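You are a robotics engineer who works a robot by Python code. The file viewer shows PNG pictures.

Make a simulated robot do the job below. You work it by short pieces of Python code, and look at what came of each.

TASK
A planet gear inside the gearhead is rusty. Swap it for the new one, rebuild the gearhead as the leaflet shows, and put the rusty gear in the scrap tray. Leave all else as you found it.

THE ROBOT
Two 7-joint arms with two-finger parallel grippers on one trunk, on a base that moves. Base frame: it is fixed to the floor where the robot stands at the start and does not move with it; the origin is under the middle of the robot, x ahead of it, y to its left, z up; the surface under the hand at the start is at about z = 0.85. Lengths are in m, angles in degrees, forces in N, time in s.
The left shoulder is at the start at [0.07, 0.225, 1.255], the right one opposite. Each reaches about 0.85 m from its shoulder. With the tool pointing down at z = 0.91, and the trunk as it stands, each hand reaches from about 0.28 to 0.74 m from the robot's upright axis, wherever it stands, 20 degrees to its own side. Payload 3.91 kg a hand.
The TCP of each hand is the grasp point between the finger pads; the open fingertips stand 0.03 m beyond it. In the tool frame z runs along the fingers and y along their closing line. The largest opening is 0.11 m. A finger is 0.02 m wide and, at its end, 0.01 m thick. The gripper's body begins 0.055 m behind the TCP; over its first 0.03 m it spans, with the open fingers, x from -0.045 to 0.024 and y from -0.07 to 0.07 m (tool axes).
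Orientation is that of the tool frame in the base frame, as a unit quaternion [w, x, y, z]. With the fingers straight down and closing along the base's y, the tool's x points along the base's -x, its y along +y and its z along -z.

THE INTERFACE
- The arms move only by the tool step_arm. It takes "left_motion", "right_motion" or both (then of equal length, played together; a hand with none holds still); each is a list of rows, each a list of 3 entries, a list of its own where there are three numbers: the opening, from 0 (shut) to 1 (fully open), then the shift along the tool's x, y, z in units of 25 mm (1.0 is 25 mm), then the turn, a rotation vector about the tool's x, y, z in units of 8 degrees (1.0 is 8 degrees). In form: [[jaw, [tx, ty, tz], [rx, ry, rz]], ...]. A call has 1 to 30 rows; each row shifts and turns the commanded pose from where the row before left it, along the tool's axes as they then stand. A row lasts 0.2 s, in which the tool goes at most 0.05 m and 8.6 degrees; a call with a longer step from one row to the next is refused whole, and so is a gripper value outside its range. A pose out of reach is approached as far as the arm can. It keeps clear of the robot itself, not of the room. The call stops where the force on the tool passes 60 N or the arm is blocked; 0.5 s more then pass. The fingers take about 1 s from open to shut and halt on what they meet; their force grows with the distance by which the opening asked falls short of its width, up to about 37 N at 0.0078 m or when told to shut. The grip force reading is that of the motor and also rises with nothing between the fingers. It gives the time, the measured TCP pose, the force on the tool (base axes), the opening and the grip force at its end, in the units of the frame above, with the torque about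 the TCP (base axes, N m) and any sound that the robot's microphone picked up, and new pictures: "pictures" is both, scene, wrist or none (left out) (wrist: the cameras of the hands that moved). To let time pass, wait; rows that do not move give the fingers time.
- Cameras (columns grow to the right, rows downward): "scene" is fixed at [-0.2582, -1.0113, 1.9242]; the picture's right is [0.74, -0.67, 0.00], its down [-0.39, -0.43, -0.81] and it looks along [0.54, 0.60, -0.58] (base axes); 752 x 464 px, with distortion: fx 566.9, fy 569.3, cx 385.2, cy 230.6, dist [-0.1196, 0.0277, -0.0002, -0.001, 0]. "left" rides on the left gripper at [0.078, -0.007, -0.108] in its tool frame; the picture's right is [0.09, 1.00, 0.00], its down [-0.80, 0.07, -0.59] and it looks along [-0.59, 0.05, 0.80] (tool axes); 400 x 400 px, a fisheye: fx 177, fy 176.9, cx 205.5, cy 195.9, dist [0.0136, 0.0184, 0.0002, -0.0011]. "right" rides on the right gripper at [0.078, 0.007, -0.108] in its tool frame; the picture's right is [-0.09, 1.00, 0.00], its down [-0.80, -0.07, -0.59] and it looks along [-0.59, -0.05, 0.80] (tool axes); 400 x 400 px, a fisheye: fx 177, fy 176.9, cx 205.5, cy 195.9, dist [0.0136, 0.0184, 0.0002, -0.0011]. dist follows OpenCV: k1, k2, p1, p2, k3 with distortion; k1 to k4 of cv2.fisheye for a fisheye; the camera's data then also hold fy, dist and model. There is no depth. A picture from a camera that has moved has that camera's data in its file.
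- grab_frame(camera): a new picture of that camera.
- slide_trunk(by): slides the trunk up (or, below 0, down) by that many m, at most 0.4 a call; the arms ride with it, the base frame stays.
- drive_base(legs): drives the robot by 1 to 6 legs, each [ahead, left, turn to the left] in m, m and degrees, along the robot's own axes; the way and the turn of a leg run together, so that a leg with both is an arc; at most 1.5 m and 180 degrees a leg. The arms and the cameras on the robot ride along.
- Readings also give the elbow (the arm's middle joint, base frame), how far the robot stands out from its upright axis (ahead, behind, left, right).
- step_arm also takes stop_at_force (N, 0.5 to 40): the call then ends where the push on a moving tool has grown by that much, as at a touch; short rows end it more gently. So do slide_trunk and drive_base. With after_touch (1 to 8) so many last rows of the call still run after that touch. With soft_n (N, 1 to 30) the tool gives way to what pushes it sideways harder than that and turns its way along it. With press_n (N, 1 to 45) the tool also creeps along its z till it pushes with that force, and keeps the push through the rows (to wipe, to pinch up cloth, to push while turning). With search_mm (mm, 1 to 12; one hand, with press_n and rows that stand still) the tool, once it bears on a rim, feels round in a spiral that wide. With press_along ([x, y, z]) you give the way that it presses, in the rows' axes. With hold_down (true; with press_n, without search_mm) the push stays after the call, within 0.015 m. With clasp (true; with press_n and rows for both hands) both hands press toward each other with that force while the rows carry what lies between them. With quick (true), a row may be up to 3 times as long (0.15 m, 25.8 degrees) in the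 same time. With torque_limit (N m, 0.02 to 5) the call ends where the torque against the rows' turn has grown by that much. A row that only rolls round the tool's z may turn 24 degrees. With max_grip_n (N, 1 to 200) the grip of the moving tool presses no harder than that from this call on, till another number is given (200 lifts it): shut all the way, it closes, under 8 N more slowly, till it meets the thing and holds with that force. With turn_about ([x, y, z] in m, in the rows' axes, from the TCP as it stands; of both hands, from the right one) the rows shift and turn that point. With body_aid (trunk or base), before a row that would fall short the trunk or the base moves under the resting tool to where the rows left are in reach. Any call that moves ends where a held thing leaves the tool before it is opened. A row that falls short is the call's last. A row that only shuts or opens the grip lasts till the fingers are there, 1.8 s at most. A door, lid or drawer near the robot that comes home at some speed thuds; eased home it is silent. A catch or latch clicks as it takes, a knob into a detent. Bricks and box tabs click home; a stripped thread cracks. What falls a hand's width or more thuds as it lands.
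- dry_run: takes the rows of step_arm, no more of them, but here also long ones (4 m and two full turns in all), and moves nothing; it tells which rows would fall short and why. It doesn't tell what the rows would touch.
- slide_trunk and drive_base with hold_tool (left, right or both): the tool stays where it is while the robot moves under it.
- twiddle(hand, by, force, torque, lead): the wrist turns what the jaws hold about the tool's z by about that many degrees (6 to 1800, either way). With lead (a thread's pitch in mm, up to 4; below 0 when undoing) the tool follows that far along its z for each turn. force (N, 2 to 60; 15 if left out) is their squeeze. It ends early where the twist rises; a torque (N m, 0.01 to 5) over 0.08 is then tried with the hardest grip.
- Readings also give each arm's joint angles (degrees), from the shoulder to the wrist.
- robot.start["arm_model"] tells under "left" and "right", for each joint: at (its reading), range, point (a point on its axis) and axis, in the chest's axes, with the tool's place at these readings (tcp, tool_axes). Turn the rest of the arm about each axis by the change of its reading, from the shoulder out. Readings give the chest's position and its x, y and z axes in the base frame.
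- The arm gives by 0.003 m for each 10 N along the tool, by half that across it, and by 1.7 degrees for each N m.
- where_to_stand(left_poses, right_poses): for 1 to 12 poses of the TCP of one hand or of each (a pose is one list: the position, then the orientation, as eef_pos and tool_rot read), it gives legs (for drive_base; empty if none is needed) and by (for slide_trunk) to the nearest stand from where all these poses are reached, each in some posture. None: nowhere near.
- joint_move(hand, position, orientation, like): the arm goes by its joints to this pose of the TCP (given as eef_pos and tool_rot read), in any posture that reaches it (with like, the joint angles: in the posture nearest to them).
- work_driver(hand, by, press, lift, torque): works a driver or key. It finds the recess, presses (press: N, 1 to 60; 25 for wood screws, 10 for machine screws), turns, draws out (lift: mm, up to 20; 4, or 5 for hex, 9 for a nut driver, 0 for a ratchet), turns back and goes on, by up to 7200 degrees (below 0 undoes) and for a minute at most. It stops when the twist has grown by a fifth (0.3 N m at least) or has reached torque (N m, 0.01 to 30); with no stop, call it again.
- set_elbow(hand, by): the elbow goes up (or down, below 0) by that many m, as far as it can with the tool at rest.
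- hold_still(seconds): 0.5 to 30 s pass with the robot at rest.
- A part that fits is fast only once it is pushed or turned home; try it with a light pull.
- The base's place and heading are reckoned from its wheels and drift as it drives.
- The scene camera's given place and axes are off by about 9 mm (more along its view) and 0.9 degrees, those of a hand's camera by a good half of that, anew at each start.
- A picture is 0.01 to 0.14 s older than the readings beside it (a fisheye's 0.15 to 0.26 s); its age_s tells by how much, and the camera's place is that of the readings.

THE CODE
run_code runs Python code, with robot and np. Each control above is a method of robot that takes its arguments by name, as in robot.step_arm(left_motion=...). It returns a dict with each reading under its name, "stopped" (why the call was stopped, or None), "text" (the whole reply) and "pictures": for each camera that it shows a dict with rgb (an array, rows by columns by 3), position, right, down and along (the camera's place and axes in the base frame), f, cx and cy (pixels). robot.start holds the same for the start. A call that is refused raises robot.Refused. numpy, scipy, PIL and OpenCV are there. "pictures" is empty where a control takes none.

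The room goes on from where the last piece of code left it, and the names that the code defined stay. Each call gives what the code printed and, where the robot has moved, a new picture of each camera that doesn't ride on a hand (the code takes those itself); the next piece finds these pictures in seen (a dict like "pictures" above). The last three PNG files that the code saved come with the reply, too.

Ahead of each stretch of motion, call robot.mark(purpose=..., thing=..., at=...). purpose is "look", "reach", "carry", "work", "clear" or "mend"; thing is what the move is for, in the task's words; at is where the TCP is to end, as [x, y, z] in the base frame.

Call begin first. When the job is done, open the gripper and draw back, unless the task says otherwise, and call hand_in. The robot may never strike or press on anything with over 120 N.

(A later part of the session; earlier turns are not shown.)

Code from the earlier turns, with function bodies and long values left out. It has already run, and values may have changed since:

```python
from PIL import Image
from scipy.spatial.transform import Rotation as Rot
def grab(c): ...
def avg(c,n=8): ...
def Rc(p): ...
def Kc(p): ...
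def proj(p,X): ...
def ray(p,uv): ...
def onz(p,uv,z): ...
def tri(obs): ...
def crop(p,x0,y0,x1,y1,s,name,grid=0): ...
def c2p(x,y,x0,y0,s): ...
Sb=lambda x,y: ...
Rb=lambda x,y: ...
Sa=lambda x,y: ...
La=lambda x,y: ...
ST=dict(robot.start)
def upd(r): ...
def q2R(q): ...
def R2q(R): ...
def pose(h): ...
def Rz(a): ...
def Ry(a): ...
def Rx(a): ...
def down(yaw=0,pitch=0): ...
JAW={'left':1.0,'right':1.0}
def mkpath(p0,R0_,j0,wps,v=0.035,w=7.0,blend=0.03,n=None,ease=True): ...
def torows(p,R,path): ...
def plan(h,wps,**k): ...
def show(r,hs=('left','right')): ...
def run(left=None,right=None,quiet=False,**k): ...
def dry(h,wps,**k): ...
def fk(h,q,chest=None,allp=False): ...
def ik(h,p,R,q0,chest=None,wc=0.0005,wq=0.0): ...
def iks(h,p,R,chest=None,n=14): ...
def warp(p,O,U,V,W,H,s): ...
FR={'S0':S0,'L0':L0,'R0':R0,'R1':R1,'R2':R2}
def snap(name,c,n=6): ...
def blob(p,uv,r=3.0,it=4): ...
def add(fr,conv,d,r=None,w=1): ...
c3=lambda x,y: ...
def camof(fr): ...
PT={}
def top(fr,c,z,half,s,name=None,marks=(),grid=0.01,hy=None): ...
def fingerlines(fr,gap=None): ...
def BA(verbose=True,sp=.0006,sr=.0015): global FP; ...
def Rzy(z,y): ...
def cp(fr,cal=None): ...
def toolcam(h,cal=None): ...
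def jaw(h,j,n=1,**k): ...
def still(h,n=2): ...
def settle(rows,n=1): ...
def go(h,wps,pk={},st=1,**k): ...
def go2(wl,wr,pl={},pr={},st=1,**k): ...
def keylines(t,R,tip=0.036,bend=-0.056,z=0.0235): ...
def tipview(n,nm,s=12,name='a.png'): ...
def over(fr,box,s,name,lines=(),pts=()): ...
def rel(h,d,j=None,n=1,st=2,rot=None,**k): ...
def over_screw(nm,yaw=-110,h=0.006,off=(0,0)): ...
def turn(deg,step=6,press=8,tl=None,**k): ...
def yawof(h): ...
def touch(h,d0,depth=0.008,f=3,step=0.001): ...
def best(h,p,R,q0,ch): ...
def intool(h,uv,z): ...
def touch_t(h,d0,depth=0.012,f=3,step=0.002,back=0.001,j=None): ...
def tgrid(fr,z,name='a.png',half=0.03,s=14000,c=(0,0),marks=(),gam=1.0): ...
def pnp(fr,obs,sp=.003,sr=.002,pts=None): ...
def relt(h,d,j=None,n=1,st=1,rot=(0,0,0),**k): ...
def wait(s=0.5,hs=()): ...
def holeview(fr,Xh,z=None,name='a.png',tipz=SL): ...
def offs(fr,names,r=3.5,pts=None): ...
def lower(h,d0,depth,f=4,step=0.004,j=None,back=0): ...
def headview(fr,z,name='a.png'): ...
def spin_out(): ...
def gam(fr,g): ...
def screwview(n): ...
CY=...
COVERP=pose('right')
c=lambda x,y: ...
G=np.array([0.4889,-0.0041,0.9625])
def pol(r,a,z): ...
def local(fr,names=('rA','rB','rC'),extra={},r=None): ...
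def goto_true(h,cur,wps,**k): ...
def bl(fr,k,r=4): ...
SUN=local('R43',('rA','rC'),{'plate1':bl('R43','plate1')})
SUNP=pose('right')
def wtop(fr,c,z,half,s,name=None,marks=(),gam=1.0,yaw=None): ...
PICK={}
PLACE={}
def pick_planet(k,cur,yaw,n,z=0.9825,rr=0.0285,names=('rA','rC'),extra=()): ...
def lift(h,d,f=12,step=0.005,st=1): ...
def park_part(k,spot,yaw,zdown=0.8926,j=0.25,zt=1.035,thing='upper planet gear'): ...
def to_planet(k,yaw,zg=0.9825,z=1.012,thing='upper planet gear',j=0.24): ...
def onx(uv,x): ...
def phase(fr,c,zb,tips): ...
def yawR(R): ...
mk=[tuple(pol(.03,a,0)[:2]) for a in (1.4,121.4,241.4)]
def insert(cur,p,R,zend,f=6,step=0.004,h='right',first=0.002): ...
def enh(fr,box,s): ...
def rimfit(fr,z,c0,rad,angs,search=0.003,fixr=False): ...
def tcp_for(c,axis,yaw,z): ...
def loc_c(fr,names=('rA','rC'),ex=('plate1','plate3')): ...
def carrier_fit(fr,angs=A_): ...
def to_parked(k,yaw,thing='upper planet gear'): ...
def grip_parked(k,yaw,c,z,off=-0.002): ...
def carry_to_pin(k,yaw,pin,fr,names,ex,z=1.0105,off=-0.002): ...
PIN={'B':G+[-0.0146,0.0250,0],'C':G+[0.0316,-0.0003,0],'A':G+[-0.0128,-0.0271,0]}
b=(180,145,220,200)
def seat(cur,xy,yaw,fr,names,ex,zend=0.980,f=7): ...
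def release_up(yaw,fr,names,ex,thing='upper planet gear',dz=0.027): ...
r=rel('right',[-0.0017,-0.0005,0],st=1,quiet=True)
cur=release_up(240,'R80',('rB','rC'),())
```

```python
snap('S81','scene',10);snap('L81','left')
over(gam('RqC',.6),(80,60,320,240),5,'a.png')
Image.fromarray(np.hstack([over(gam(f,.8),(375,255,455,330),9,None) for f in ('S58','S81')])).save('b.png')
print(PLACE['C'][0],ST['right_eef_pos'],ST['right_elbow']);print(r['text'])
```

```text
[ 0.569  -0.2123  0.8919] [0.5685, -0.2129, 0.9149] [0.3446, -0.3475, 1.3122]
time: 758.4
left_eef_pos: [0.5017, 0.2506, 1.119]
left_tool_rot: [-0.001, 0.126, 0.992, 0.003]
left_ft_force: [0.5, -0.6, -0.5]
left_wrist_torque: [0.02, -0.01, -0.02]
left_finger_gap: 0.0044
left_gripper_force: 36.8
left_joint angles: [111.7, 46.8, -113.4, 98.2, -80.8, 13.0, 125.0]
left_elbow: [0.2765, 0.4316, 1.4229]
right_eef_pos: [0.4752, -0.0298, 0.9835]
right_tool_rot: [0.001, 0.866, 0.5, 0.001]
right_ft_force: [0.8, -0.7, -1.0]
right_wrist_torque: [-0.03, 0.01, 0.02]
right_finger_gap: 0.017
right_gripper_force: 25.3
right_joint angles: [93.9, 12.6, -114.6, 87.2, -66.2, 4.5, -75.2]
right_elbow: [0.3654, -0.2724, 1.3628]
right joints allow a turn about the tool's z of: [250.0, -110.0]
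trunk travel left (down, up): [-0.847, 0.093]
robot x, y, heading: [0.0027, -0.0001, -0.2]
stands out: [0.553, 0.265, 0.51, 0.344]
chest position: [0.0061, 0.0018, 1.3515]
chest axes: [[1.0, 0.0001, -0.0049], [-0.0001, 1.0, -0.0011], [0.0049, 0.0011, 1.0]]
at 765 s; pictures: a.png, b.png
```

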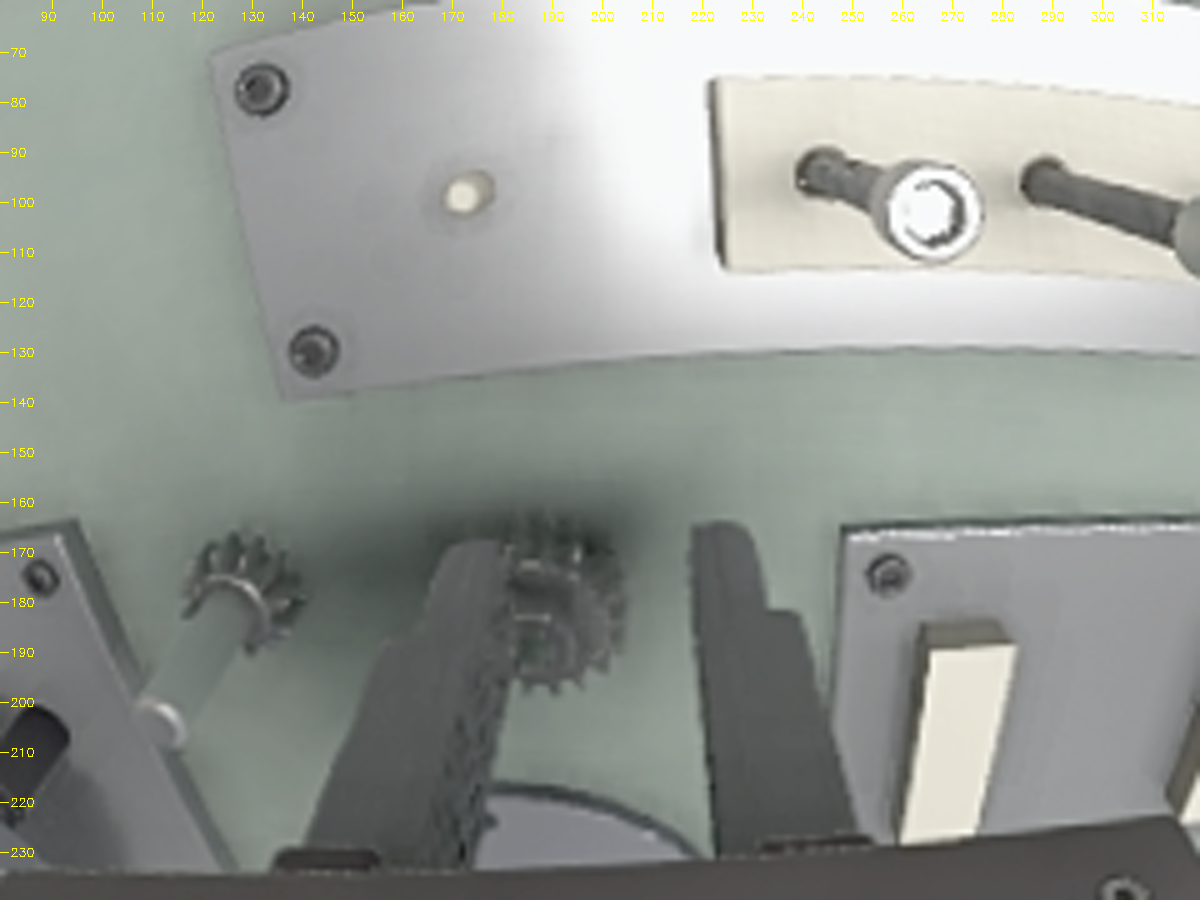

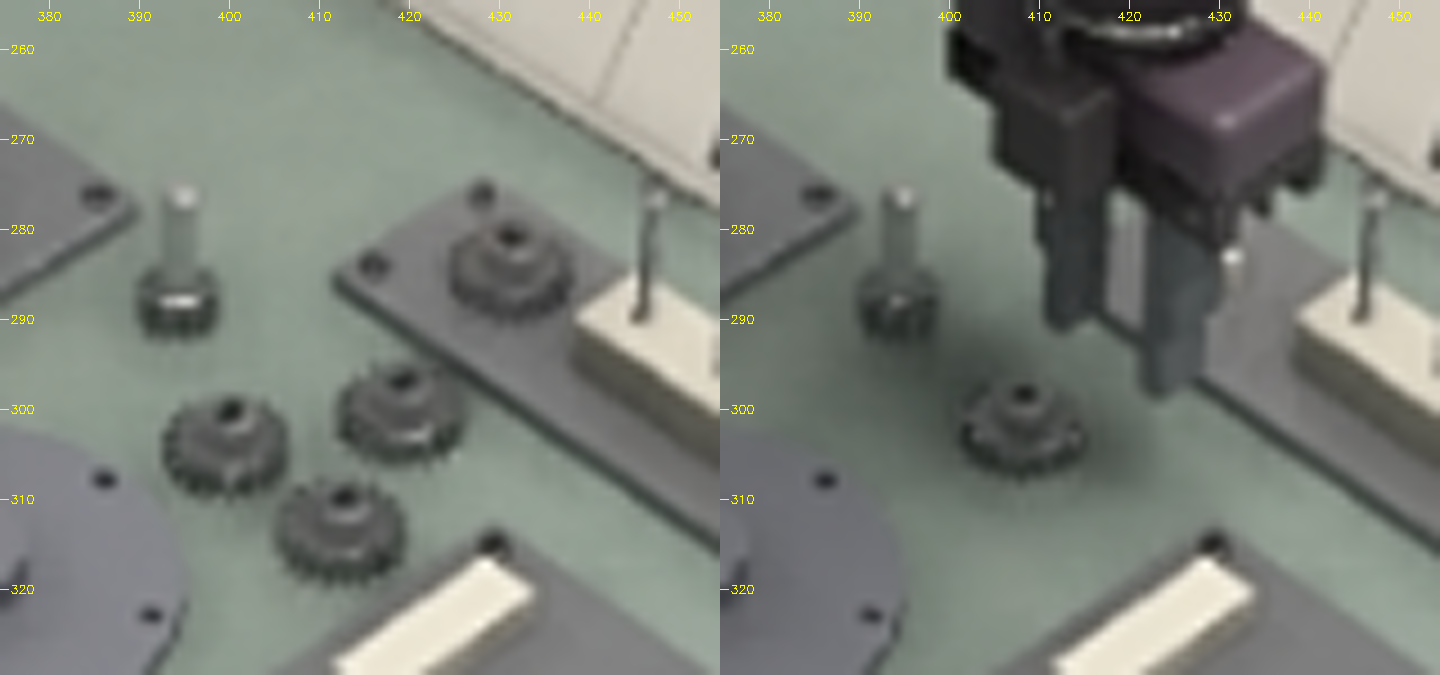

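```python
Xc=np.array([0.568,-0.2115,0.8705]);ims=[]
for f in ('RqA','R78','R79','R80','RqC'):
    u=proj(cp(f),Xc).round().astype(int);x0=min(max(u[0]-25,0),350);y0=min(u[1]-25,350)
    ims.append(over(gam(f,.7),(x0,y0,x0+50,y0+50),6,None,pts=[Xc]))
Image.fromarray(np.hstack(ims)).save('a.png')
t,R=FR['R80']['tcp'];p=PLACE['C'][0]+[0,0,0.024];yaw=181.7
Rm=R*Rot.from_rotvec((R.inv()*down(yaw)).as_rotvec()*0.1)
for q,Q,j in mkpath(t,R,0.2,[([t[0],t[1],max(t[2],1.02)],Rm,0.2),([p[0],p[1],1.015],down(yaw),0.28),(p,down(yaw),0.28)],blend=0.04): print(q.round(3),yawR(Q))
```

```text
[ 0.475 -0.031  1.016] -123.94
[ 0.483 -0.047  1.02 ] -130.5
[ 0.495 -0.069  1.019] -137.07
[ 0.507 -0.092  1.018] -143.63
[ 0.519 -0.115  1.018] -150.2
[ 0.53  -0.138  1.017] -156.76
[ 0.542 -0.16   1.016] -163.33
[ 0.554 -0.183  1.016] -169.89
[ 0.564 -0.202  1.009] -176.46
[ 0.568 -0.211  0.99 ] -178.3
[ 0.569 -0.212  0.959] -178.3
[ 0.569 -0.212  0.931] -178.3
[ 0.569 -0.212  0.916] -178.3
at 765 s; pictures: a.png
```

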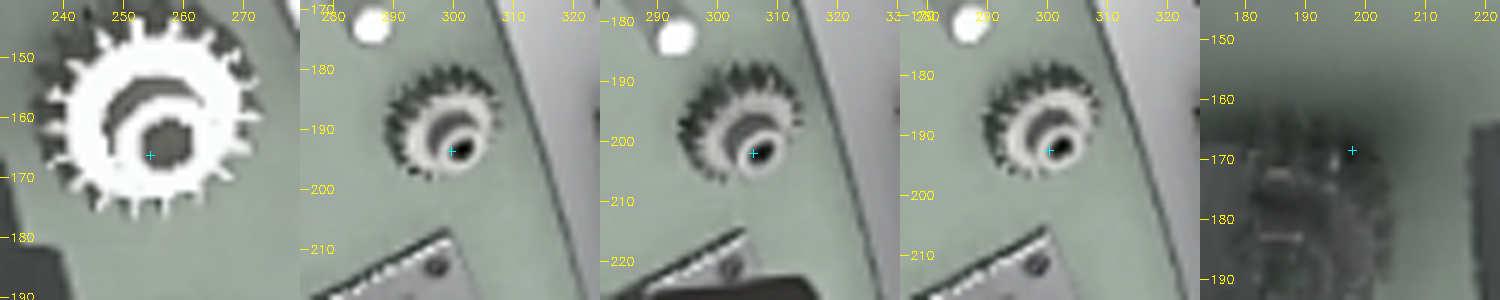

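```python
t,R=pose('right');Xc=onz(cp('S81'),c2p(1024-720,393,375,255,9),0.8705)-onz(cp('S58'),c2p(404,380,375,255,9),0.8705)+[0.567,-0.2122,0.8705];print(Xc)
p=tcp_for([0.0015,0],Xc,181.7,0.912)
robot.mark(purpose='mend',thing='upper planet gear',at=[p[0],p[1],0.8925])
r=go('right',[(p,down(181.7),0.34)],pk=dict(v=0.01),st=1);wait()
snap('R82','right',12);z=0.0222+pose('right')[0][2]-0.8925;print(z)
Image.fromarray(np.hstack([tgrid('R82',z,None,half=0.025,s=14000,marks=[(0,0,0.009)],gam=.6),tgrid('R82',z+0.0105,None,half=0.025,s=14000,marks=[(0,0,0.02)],gam=.6)])).save('a.png')
Image.fromarray(np.hstack([enh('R52',(178,140,222,195),14),enh('R82',(178,140,222,195),14)])).save('b.png')
```

```text
[ 0.54021634 -0.19611042  0.8705    ]
t 766.2 stopped: None
  right [ 0.5393 -0.1958  0.9135] z [ 0.002 -0.004 -1.   ] y [ 0.022 -1.     0.004] gap 0.0371 grip 0.0 F [-0.6, -1.1, 0.1] T [0.0, -0.03, 0.0] J [83.5, 29.7, -114.1, 73.6, -62.0, 1.6, -45.6]
   > right joints allow a turn about the tool's z of: [230.0, -140.0]
0.043200000000000016
at 767 s; pictures: scene, a.png, b.png
```

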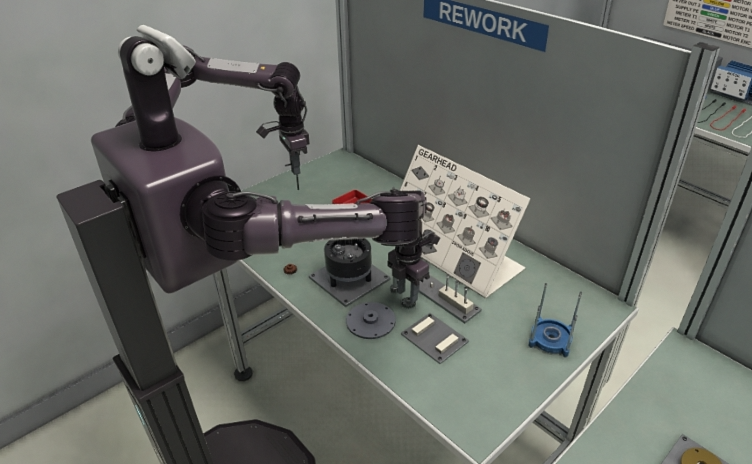

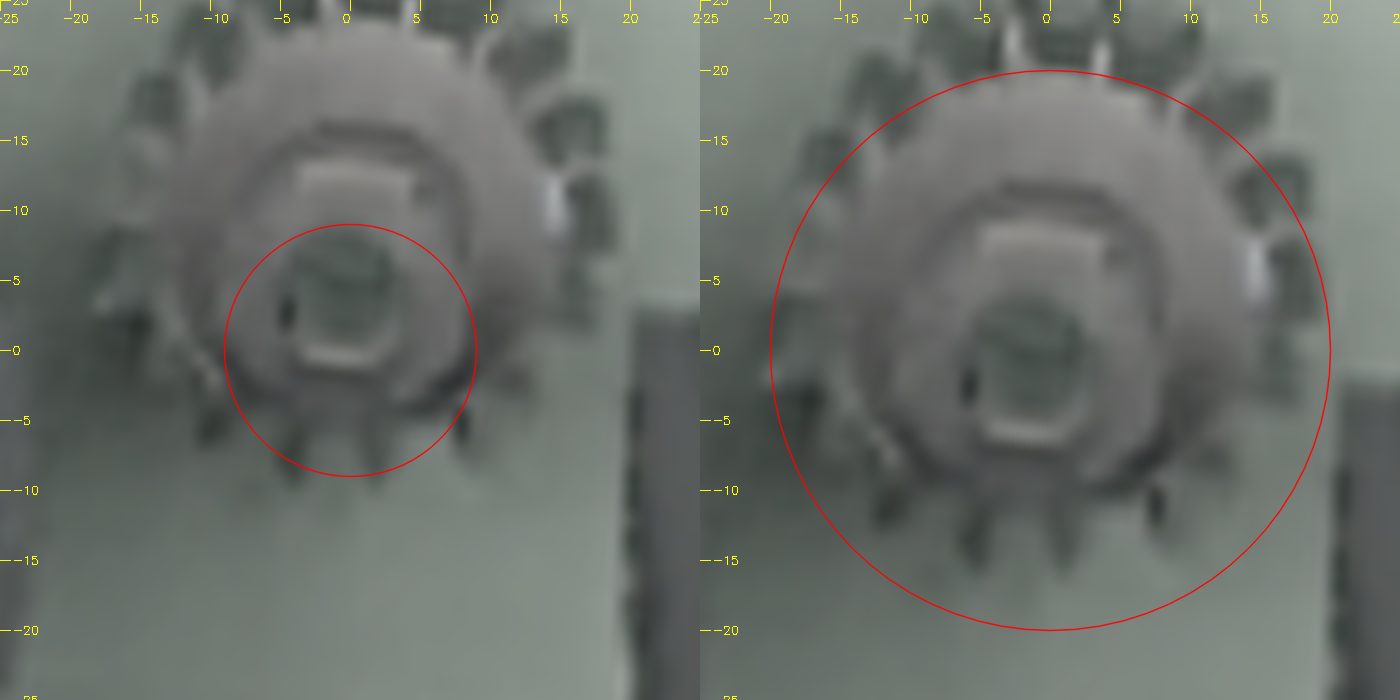

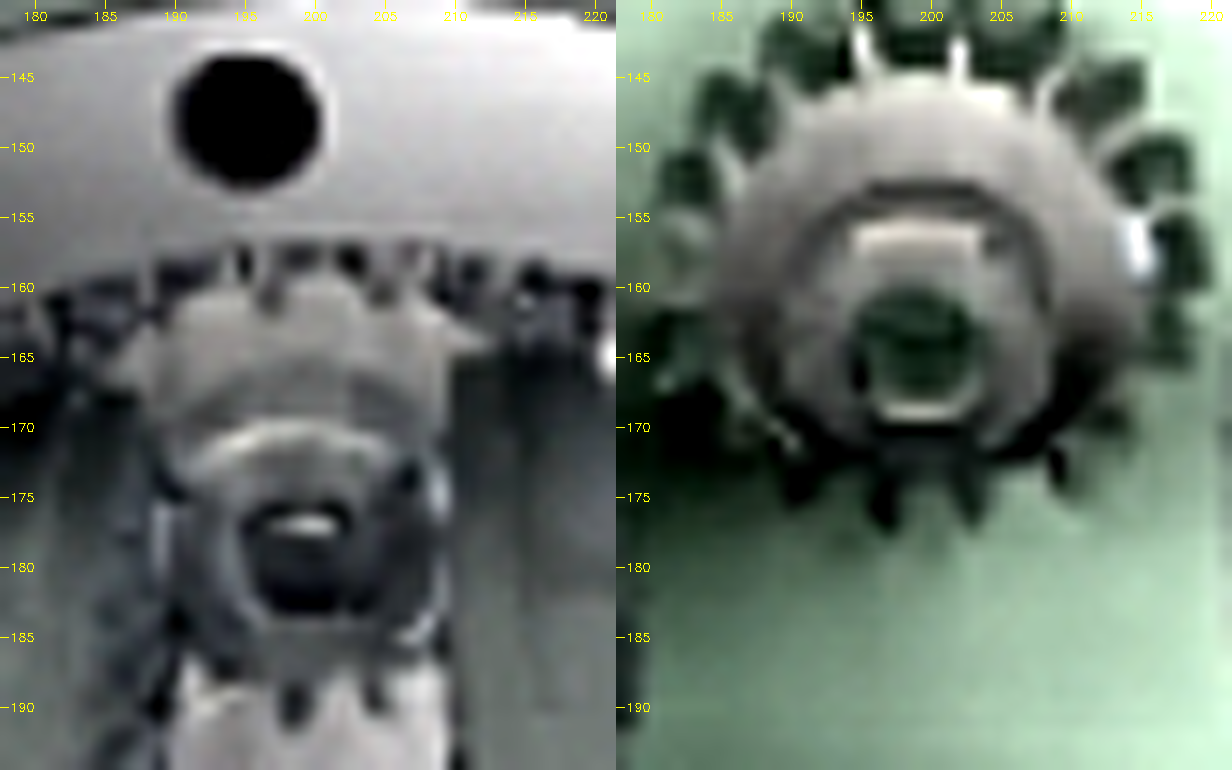

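```python
c52=intool('right',(199.2,179.3),0.0222)[:2];c82=intool('right',(199.0,164.3),0.0432)[:2];print(c52,c82)
print(phase('R52',c52,0.0325,[(198.5,191.3),(204.6,190.0)]))
print(phase('R82',c82,0.0535,[(190.0,175.6),(196.6,177.3),(203.0,176.8),(209.2,174),(194.9,141.3),(202.1,142)]))
print(phase('R48',intool('right',(199.4,182.3),0.0222)[:2],0.0325,[(198.2,195),(205.5,194)]), phase('R75',intool('right',(199.4,181.1),0.0222)[:2],0.0325,[(198.0,194),(205.3,193.5)]))
Image.fromarray(np.hstack([enh('RpC',(178,145,222,200),14),enh('RpB',(178,145,222,200),14)])).save('b.png')
print(yawR(PICK['C'][1]),yawof('right'))
```

```text
[7.27187790e-04 5.88959249e-05] [ 0.00440862 -0.0005401 ]
R52 r [19.4 18.4] a [-170.5  171.7]
-9.385412185959073
R82 r [20.6 20.3 19.7 18.8 19.4 18.5] a [-145.6 -165.4  175.5  154.2   -6.3   13.9]
-5.636268728053707
R48 r [20.8 20.2] a [-169.4  170.8]
R75 r [20.9 20.7] a [-168.9  171.8]
-9.29698837169503 -8.552117463834616
-178.54 -178.7
at 767 s; pictures: b.png
```

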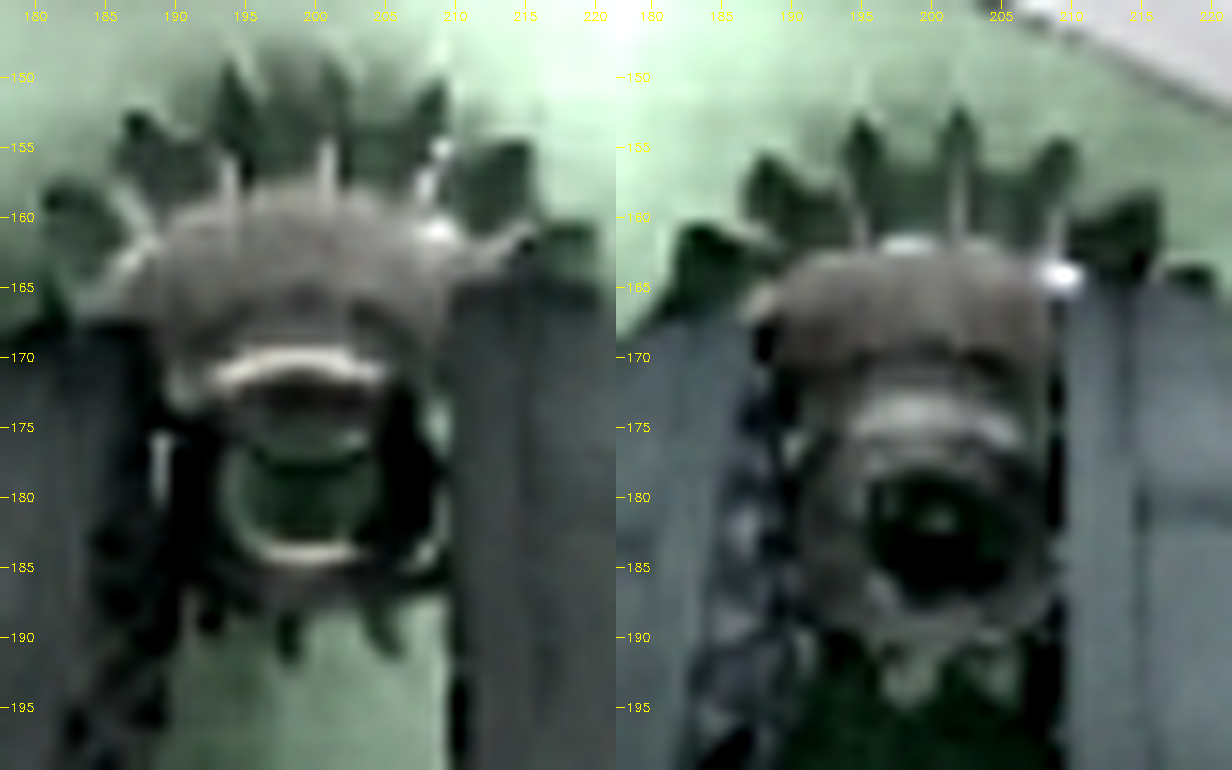

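```python
import inspect
print(pose('right'), yawof('right'), JAW)
```

```text
(array([ 0.5392, -0.1958,  0.9135]), Rotation.from_matrix(array([[ 9.99758030e-01,  2.19972503e-02,  4.39945007e-05],
                            [ 2.19972503e-02, -9.99750031e-01, -3.99950006e-03],
                            [-4.39945007e-05,  3.99950006e-03, -9.99992001e-01]]))) -178.7 {'left': 0.0, 'right': 0.34}
at 767 s; pictures: none, as the robot has not moved
```

```python
print({k:np.round(v,4).tolist() for k,v in PT.items()})
print({k:(np.round(v[0],4).tolist(),yawR(v[1])) for k,v in PICK.items()})
print({k:(np.round(v[0],4).tolist(),yawR(v[1])) for k,v in PLACE.items()})
z=0.0432
Image.fromarray(np.hstack([tgrid('R82',z,None,half=0.025,s=14000,marks=[(0.0044,-0.0005,0.009)],gam=.7),tgrid('R82',z+0.018,None,half=0.025,s=14000,marks=[(0.0044,-0.0005,0.02)],gam=.7)])).save('a.png')
```

```text
{'gp1': [0.6084, -0.1606, 0.8606], 'gp2': [0.6583, -0.1592, 0.8609], 'gp4': [0.6129, -0.3407, 0.8613], 'h1': [0.6357, -0.2504, 0.8835], 'h2': [0.6367, -0.2853, 0.8836], 'h3': [0.6377, -0.3205, 0.8833], 'kp1': [0.4611, -0.2749, 0.8566], 'kp2': [0.5511, -0.2723, 0.8572], 'kp3': [0.5543, -0.3924, 0.8569], 'kp4': [0.4641, -0.3947, 0.8572], 'lf1': [0.7669, -0.1529, 0.9315], 'lf2': [0.7613, -0.0704, 0.9357], 'lf3': [0.7571, 0.0106, 0.9363], 'pinA': [0.4304, -0.0056, 0.9707], 'pinB': [0.5166, 0.0475, 0.9709], 'pinC': [0.5195, -0.0541, 0.9699], 'plate1': [0.4159, -0.0807, 0.8611], 'plate2': [0.4123, 0.069, 0.8606], 'plate3': [0.5658, -0.0769, 0.8614], 'scrA': [0.4611, -0.0549, 0.9749], 'scrB': [0.4581, 0.0449, 0.975], 'scrC': [0.5472, -0.0025, 0.9753], 'shaft': [0.4885, -0.0042, 0.9936], 'kend': [0.5274, -0.3783, 0.8693], 'ktip': [0.4916, -0.2864, 0.8704], 'b1': [0.475, -0.2824, 0.8685], 'b2': [0.5371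, -0.2801, 0.8709], 'b3': [0.5386, -0.2999, 0.8686], 'b4': [0.4765, -0.3677, 0.8664], 'kbend': [0.4954, -0.3788, 0.8675], 'b5': [0.5457, -0.3822, 0.8484], 'plate4': [0.5621, 0.0732, 0.8612], 'pA': [0.4743, -0.0309, 0.9581], 'pB': [0.4731, 0.0211, 0.9593], 'pC': [0.5189, -0.004, 0.9591], 'rA': [0.4608, -0.0557, 0.9616], 'rB': [0.4582, 0.0462, 0.9623], 'rC': [0.5476, -0.0028, 0.9624]}
{'B': ([0.4742, 0.02, 0.9827], 122.23), 'A': ([0.475, -0.029, 0.9827], -118.02), 'C': ([0.5184, -0.0032, 0.9828], -178.54), 'rust': ([0.4756, 0.0171, 0.9551], 121.36)}
{'B': ([0.5237, -0.2393, 0.8917], 122.26), 'A': ([0.5225, -0.1855, 0.8923], -118.5), 'C': ([0.569, -0.2123, 0.8919], -178.05), 'rust': ([0.3785, 0.1334, 0.8932], 100.39)}
at 767 s; pictures: a.png
```

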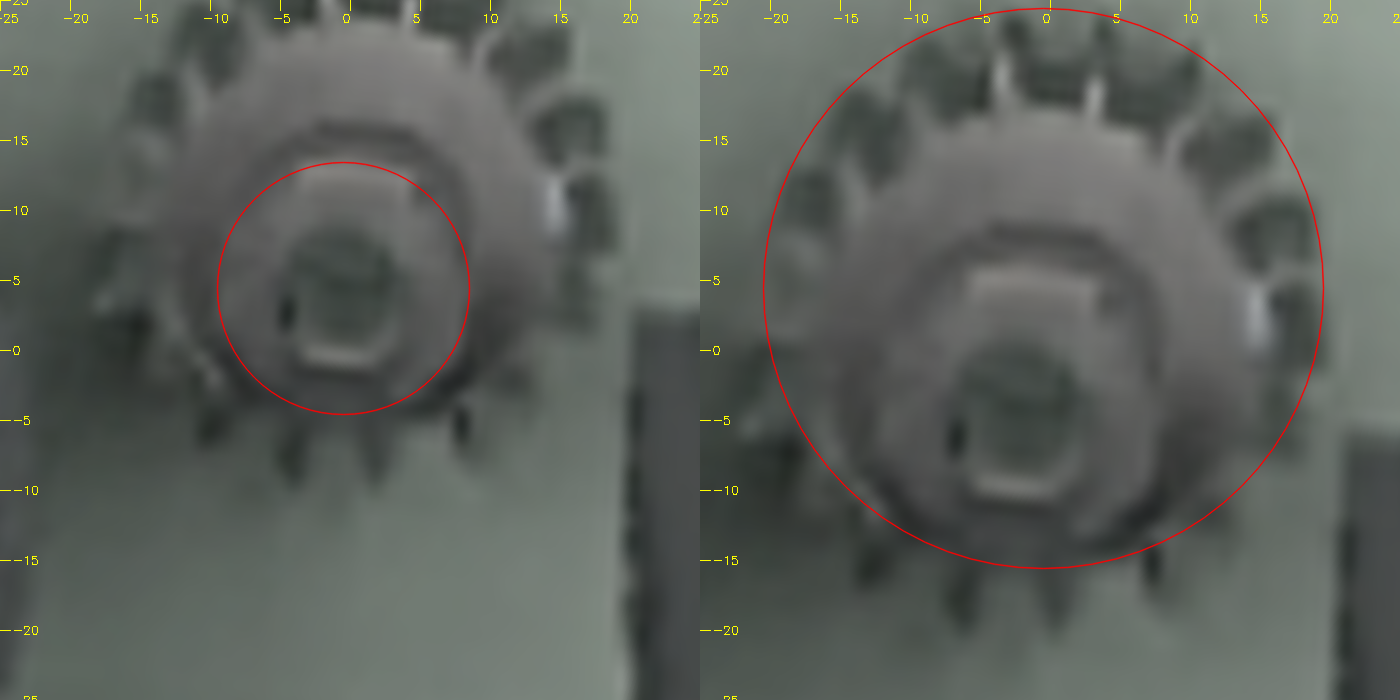

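```python
robot.mark(purpose='reach',thing='upper planet gear',at=[0.5424,-0.1953,0.8927])
grip_parked('C',177.5,(0.0044,-0.0005),0.0432,off=0.0012)
print(pose('right')[0],yawof('right'))
snap('R83','right',12)
ims=[np.hstack([tgrid(fr,z,None,half=0.025,s=9000,marks=[(0.001,0,r)],gam=.7) for fr in ('R83','R52','RpC')]) for z,r in ((0.0222,0.009),(0.040,0.02))]
Image.fromarray(np.vstack(ims)).save('a.png')
```

```text
[0.3, -0.7, 0.5]
gap 0.0169
[ 0.5427 -0.1965  0.8918] 177.8
at 769 s; pictures: scene, a.png
```

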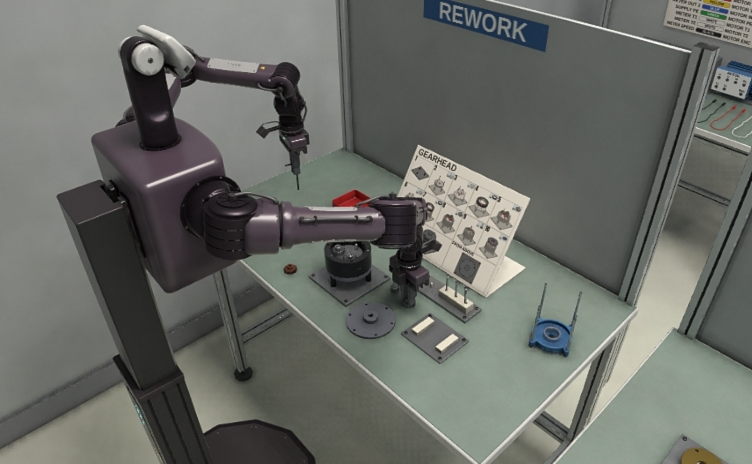

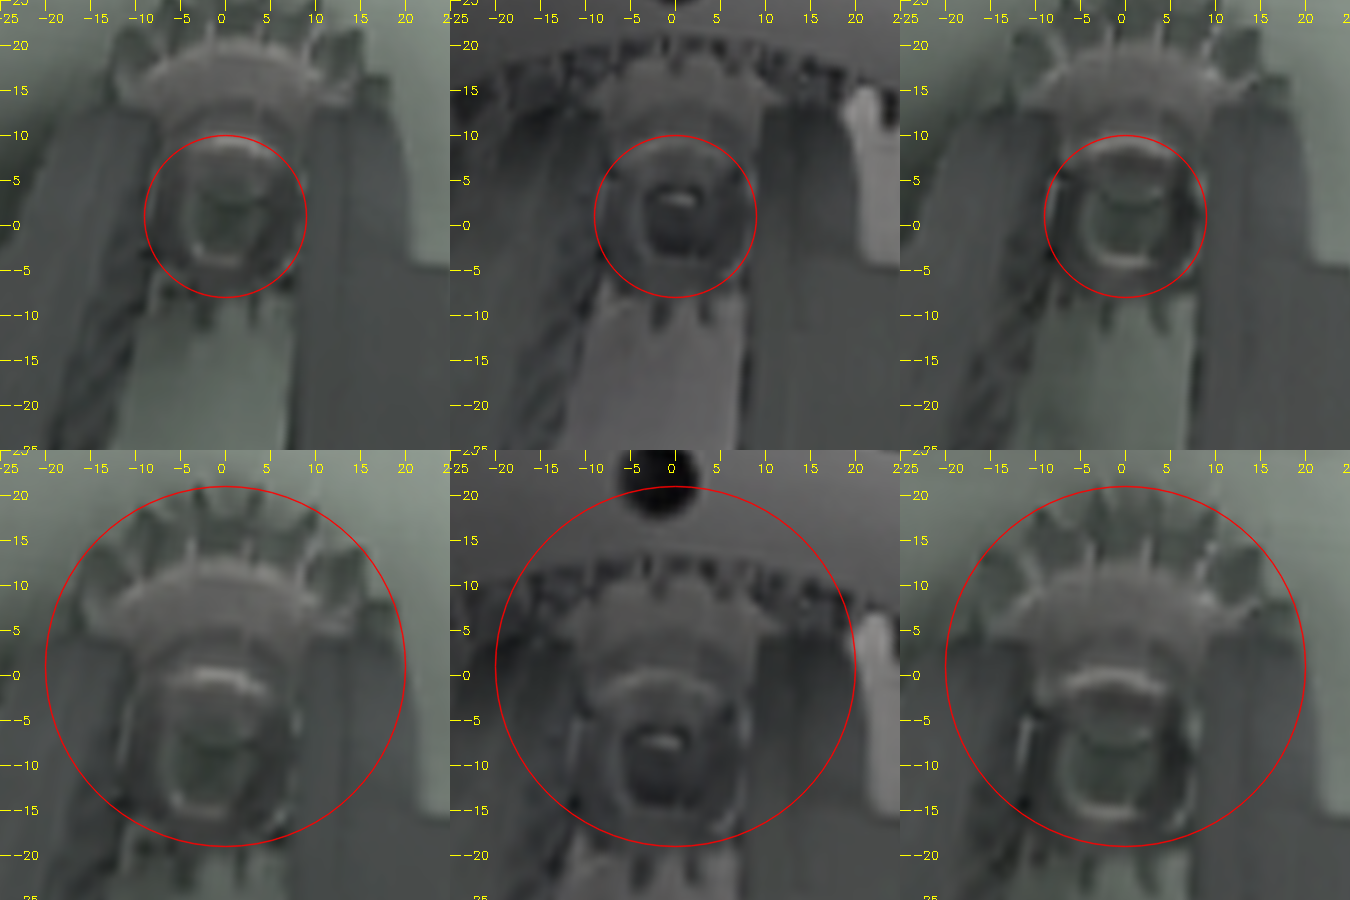

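```python
pinC=G[:2]+[0.031,0.0008]
cur=carry_to_pin('C',181.5,pinC,'R84',('rC',),('plate3','plate4'),off=0.0012)
print(cur[0].round(4),yawR(cur[1]))
print('orig',FR['R52'].get('true',None) and (FR['R52']['true'][0].round(4),yawR(FR['R52']['true'][1])))
a=wtop('R84',G,0.9625,0.075,4600,marks=[tuple(pinC)],gam=.7)
b=enh('R84',(130,100,280,250),4.6) if False else None
Image.fromarray(a).save('a.png')
Image.fromarray(gam('R84',.7) if False else FR['R84']['rgb']).resize((1000,1000),Image.BICUBIC).save('b.png')
```

```text
t 771.7 stopped: None
  right [ 0.516  -0.0033  1.0102] z [ 0.004  0.    -1.   ] y [ 0.024 -1.     0.   ] gap 0.0168 grip 26.0 F [-0.2, -0.4, -1.0] T [-0.01, 0.0, 0.0] J [93.8, 6.4, -110.5, 74.5, -71.3, 8.5, -22.4]
   > right joints allow a turn about the tool's z of: [200.0, -170.0]
R84 d(mm,mrad) [ 1.5  0.6 -0.4  0.4  0.4 -0.4] res [ 0.1 -0.1 -0.   0.2 -0.1 -0. ]
[ 0.5173 -0.0023  1.0101] -178.65
orig (array([ 0.5184, -0.0032,  0.9828]), -178.54)
at 772 s; pictures: scene, a.png, b.png
```

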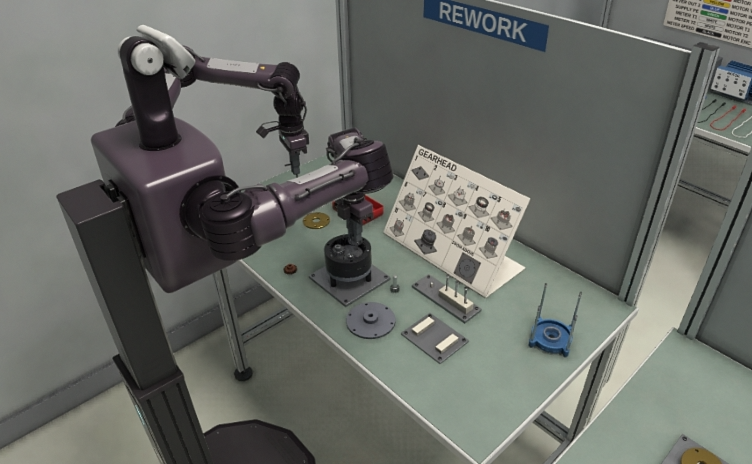

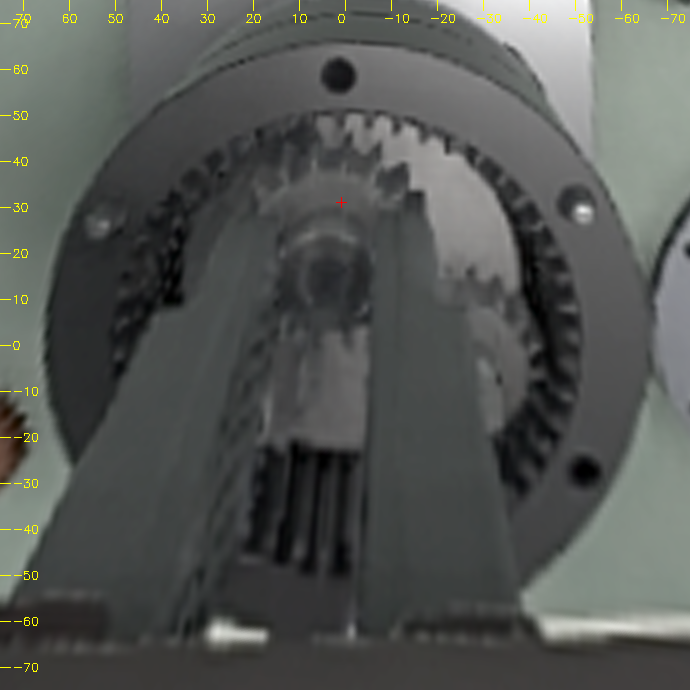

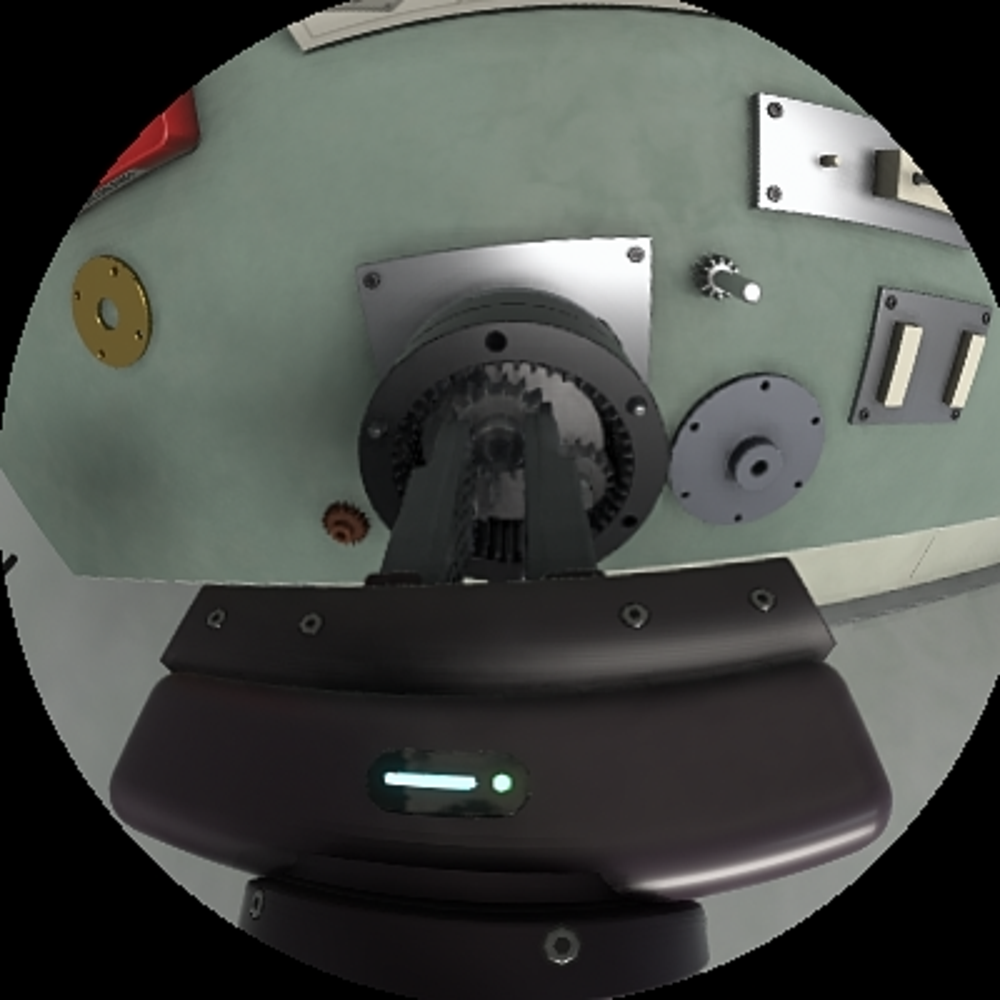

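```python
cur=seat(cur,[0.5184,-0.0033],181.5,'R85',('rC',),('plate3','plate4'))
Image.fromarray(np.hstack([wtop('R85',G,0.9625,0.075,4600,gam=.7),wtop('R52',G,0.9625,0.075,4600,gam=.7)])).save('a.png')
```

```text
t 775.1 stopped: None
  right [ 0.5167 -0.0036  0.9829] z [ 0.004  0.002 -1.   ] y [ 0.024 -1.    -0.002] gap 0.0168 grip 25.2 F [0.4, 0.8, 4.1] T [0.02, 0.06, 0.02] J [90.4, 5.2, -112.9, 71.4, -68.0, 7.2, -23.8]
   > right joints allow a turn about the tool's z of: [200.0, -170.0]
R85 d(mm,mrad) [ 1.5  0.3 -0.7  0.2  0.8 -0.1] res [ 0.  -0.2  0.1  0.2 -0.1  0.2]
true [ 0.5182 -0.0033  0.9822] -178.63 [-0.9, 0.38, 5.08] [0.03, 0.02, 0.06]
at 776 s; pictures: scene, a.png
```

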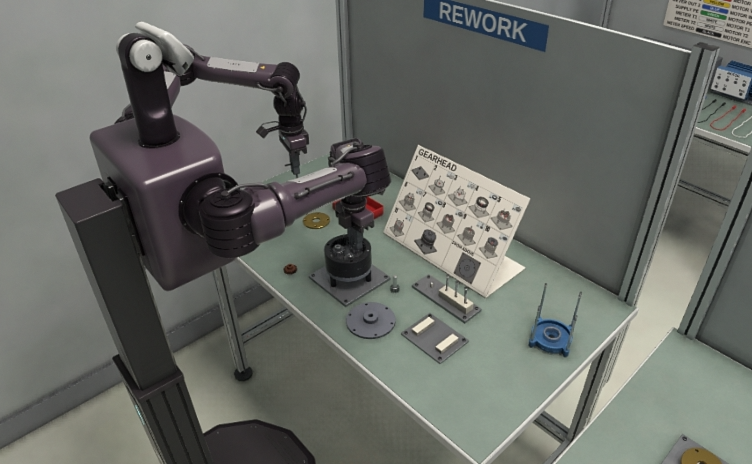

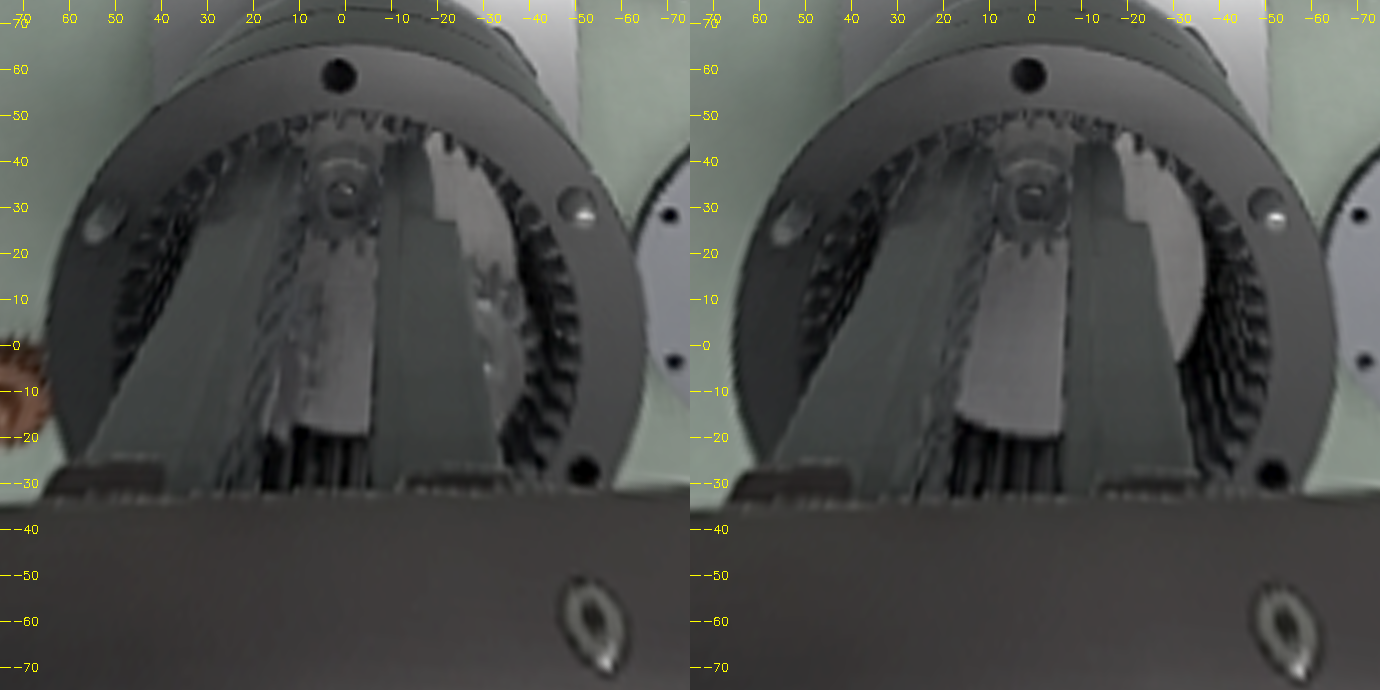

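```python
cur=release_up(181.5,'R86',('rC',),('plate3','plate4'))
print(cur[0].round(4))
pins=[tuple(G[:2]+0.030*np.array([np.cos(np.radians(a)),np.sin(np.radians(a))]))+(0.009,) for a in (1.5,121.5,241.5)]
Image.fromarray(wtop('R86',G,0.9595,0.06,7000,marks=pins,gam=.7)).save('a.png')
print(SUNP, SUN, CY)
ims=[np.hstack([tgrid(fr,z,None,half=0.025,s=9000,marks=[(0.0,0,r)],gam=.7) for fr in ('R43','R45')]) for z,r in ((0.007,0.006),(0.050,0.012))]
Image.fromarray(np.vstack(ims)).save('b.png')
for fr in ('R42','R43','R44','R45'):
    if fr in FR: print(fr,FR[fr]['tcp'][0].round(4),yawR(FR[fr]['tcp'][1]),FR[fr]['gap'])
```

```text
R86 d(mm,mrad) [ 0.6  0.5 -1.3  0.   0.5 -0.3] res [-0.  -0.1  0.   0.2 -0.1  0. ]
[ 0.5182 -0.0041  1.0067]
(array([ 0.5537, -0.13  ,  0.9106]), Rotation.from_matrix(array([[ 5.17704404e-01, -8.55558990e-01,  9.82272089e-04],
                            [-8.55558990e-01, -5.17702404e-01,  1.74248267e-03],
                            [-9.82272089e-04, -1.74248267e-03, -9.99997999e-01]]))) (array([ 0.48861318, -0.00480214,  1.00006378]), Rotation.from_matrix(array([[ 5.17698166e-01, -8.55533066e-01,  7.19595596e-03],
                            [-8.55556730e-01, -5.17708895e-01,  4.26839247e-04],
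                            [ 3.36023532e-03, -6.37752244e-03, -9.99974018e-01]]))) 121.4
R42 [ 0.4866 -0.0037  1.04  ] 121.69 0.0769
R43 [ 0.487  -0.0039  1.0015] 121.18 0.0111
R44 [ 0.4885 -0.0064  1.0458] 121.18 0.0111
R45 [ 0.5537 -0.13    0.9106] 121.18 0.0111
at 779 s; pictures: scene, a.png, b.png
```

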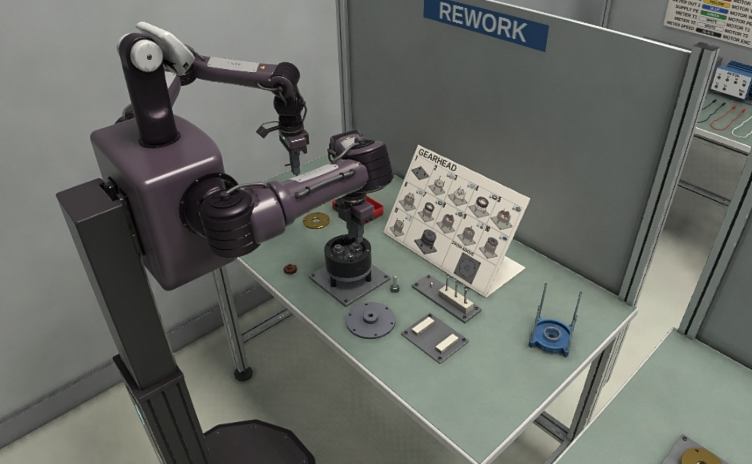

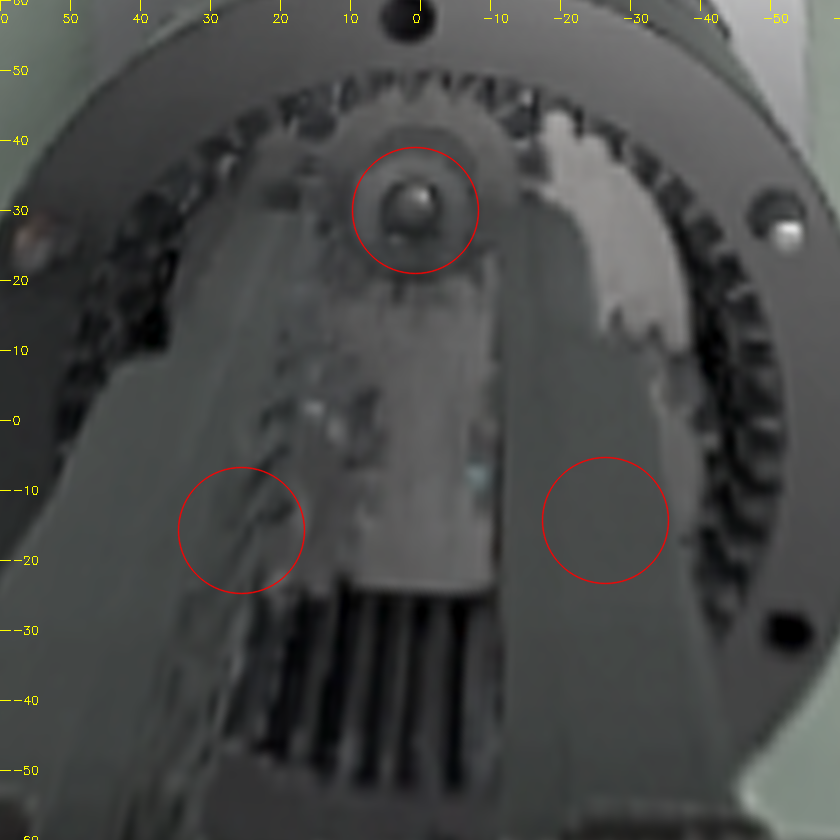

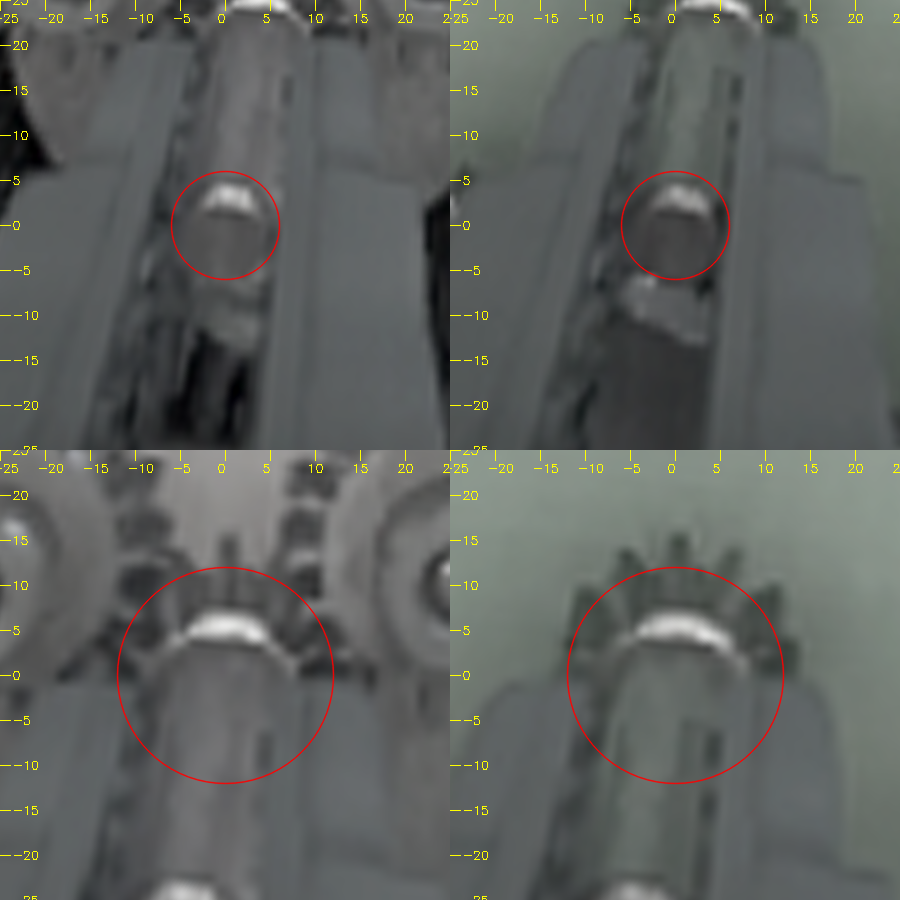

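```python
c=SUNP[0]
ims=[]
for fr in ('R84','R86'):
    ims.append(np.vstack([wtop(fr,c,0.9035,0.025,9000,marks=[(c[0],c[1],0.006)],gam=.8),wtop(fr,c,0.856,0.025,9000,marks=[(c[0],c[1],0.013)],gam=.8)]))
Image.fromarray(np.hstack(ims)).save('a.png')
c=COVERP[0]
ims=[wtop(fr,c,0.8588,0.075,4000,marks=[(c[0],c[1],0.0665)]+[(c[0]+0.0586*np.cos(np.radians(a)),c[1]+0.0586*np.sin(np.radians(a)),0.003) for a in np.arange(6)*60+1.4],gam=.8) for fr in ('R84','R86')]
Image.fromarray(np.hstack(ims)).save('b.png')
```

```text
at 779 s; pictures: a.png, b.png
```

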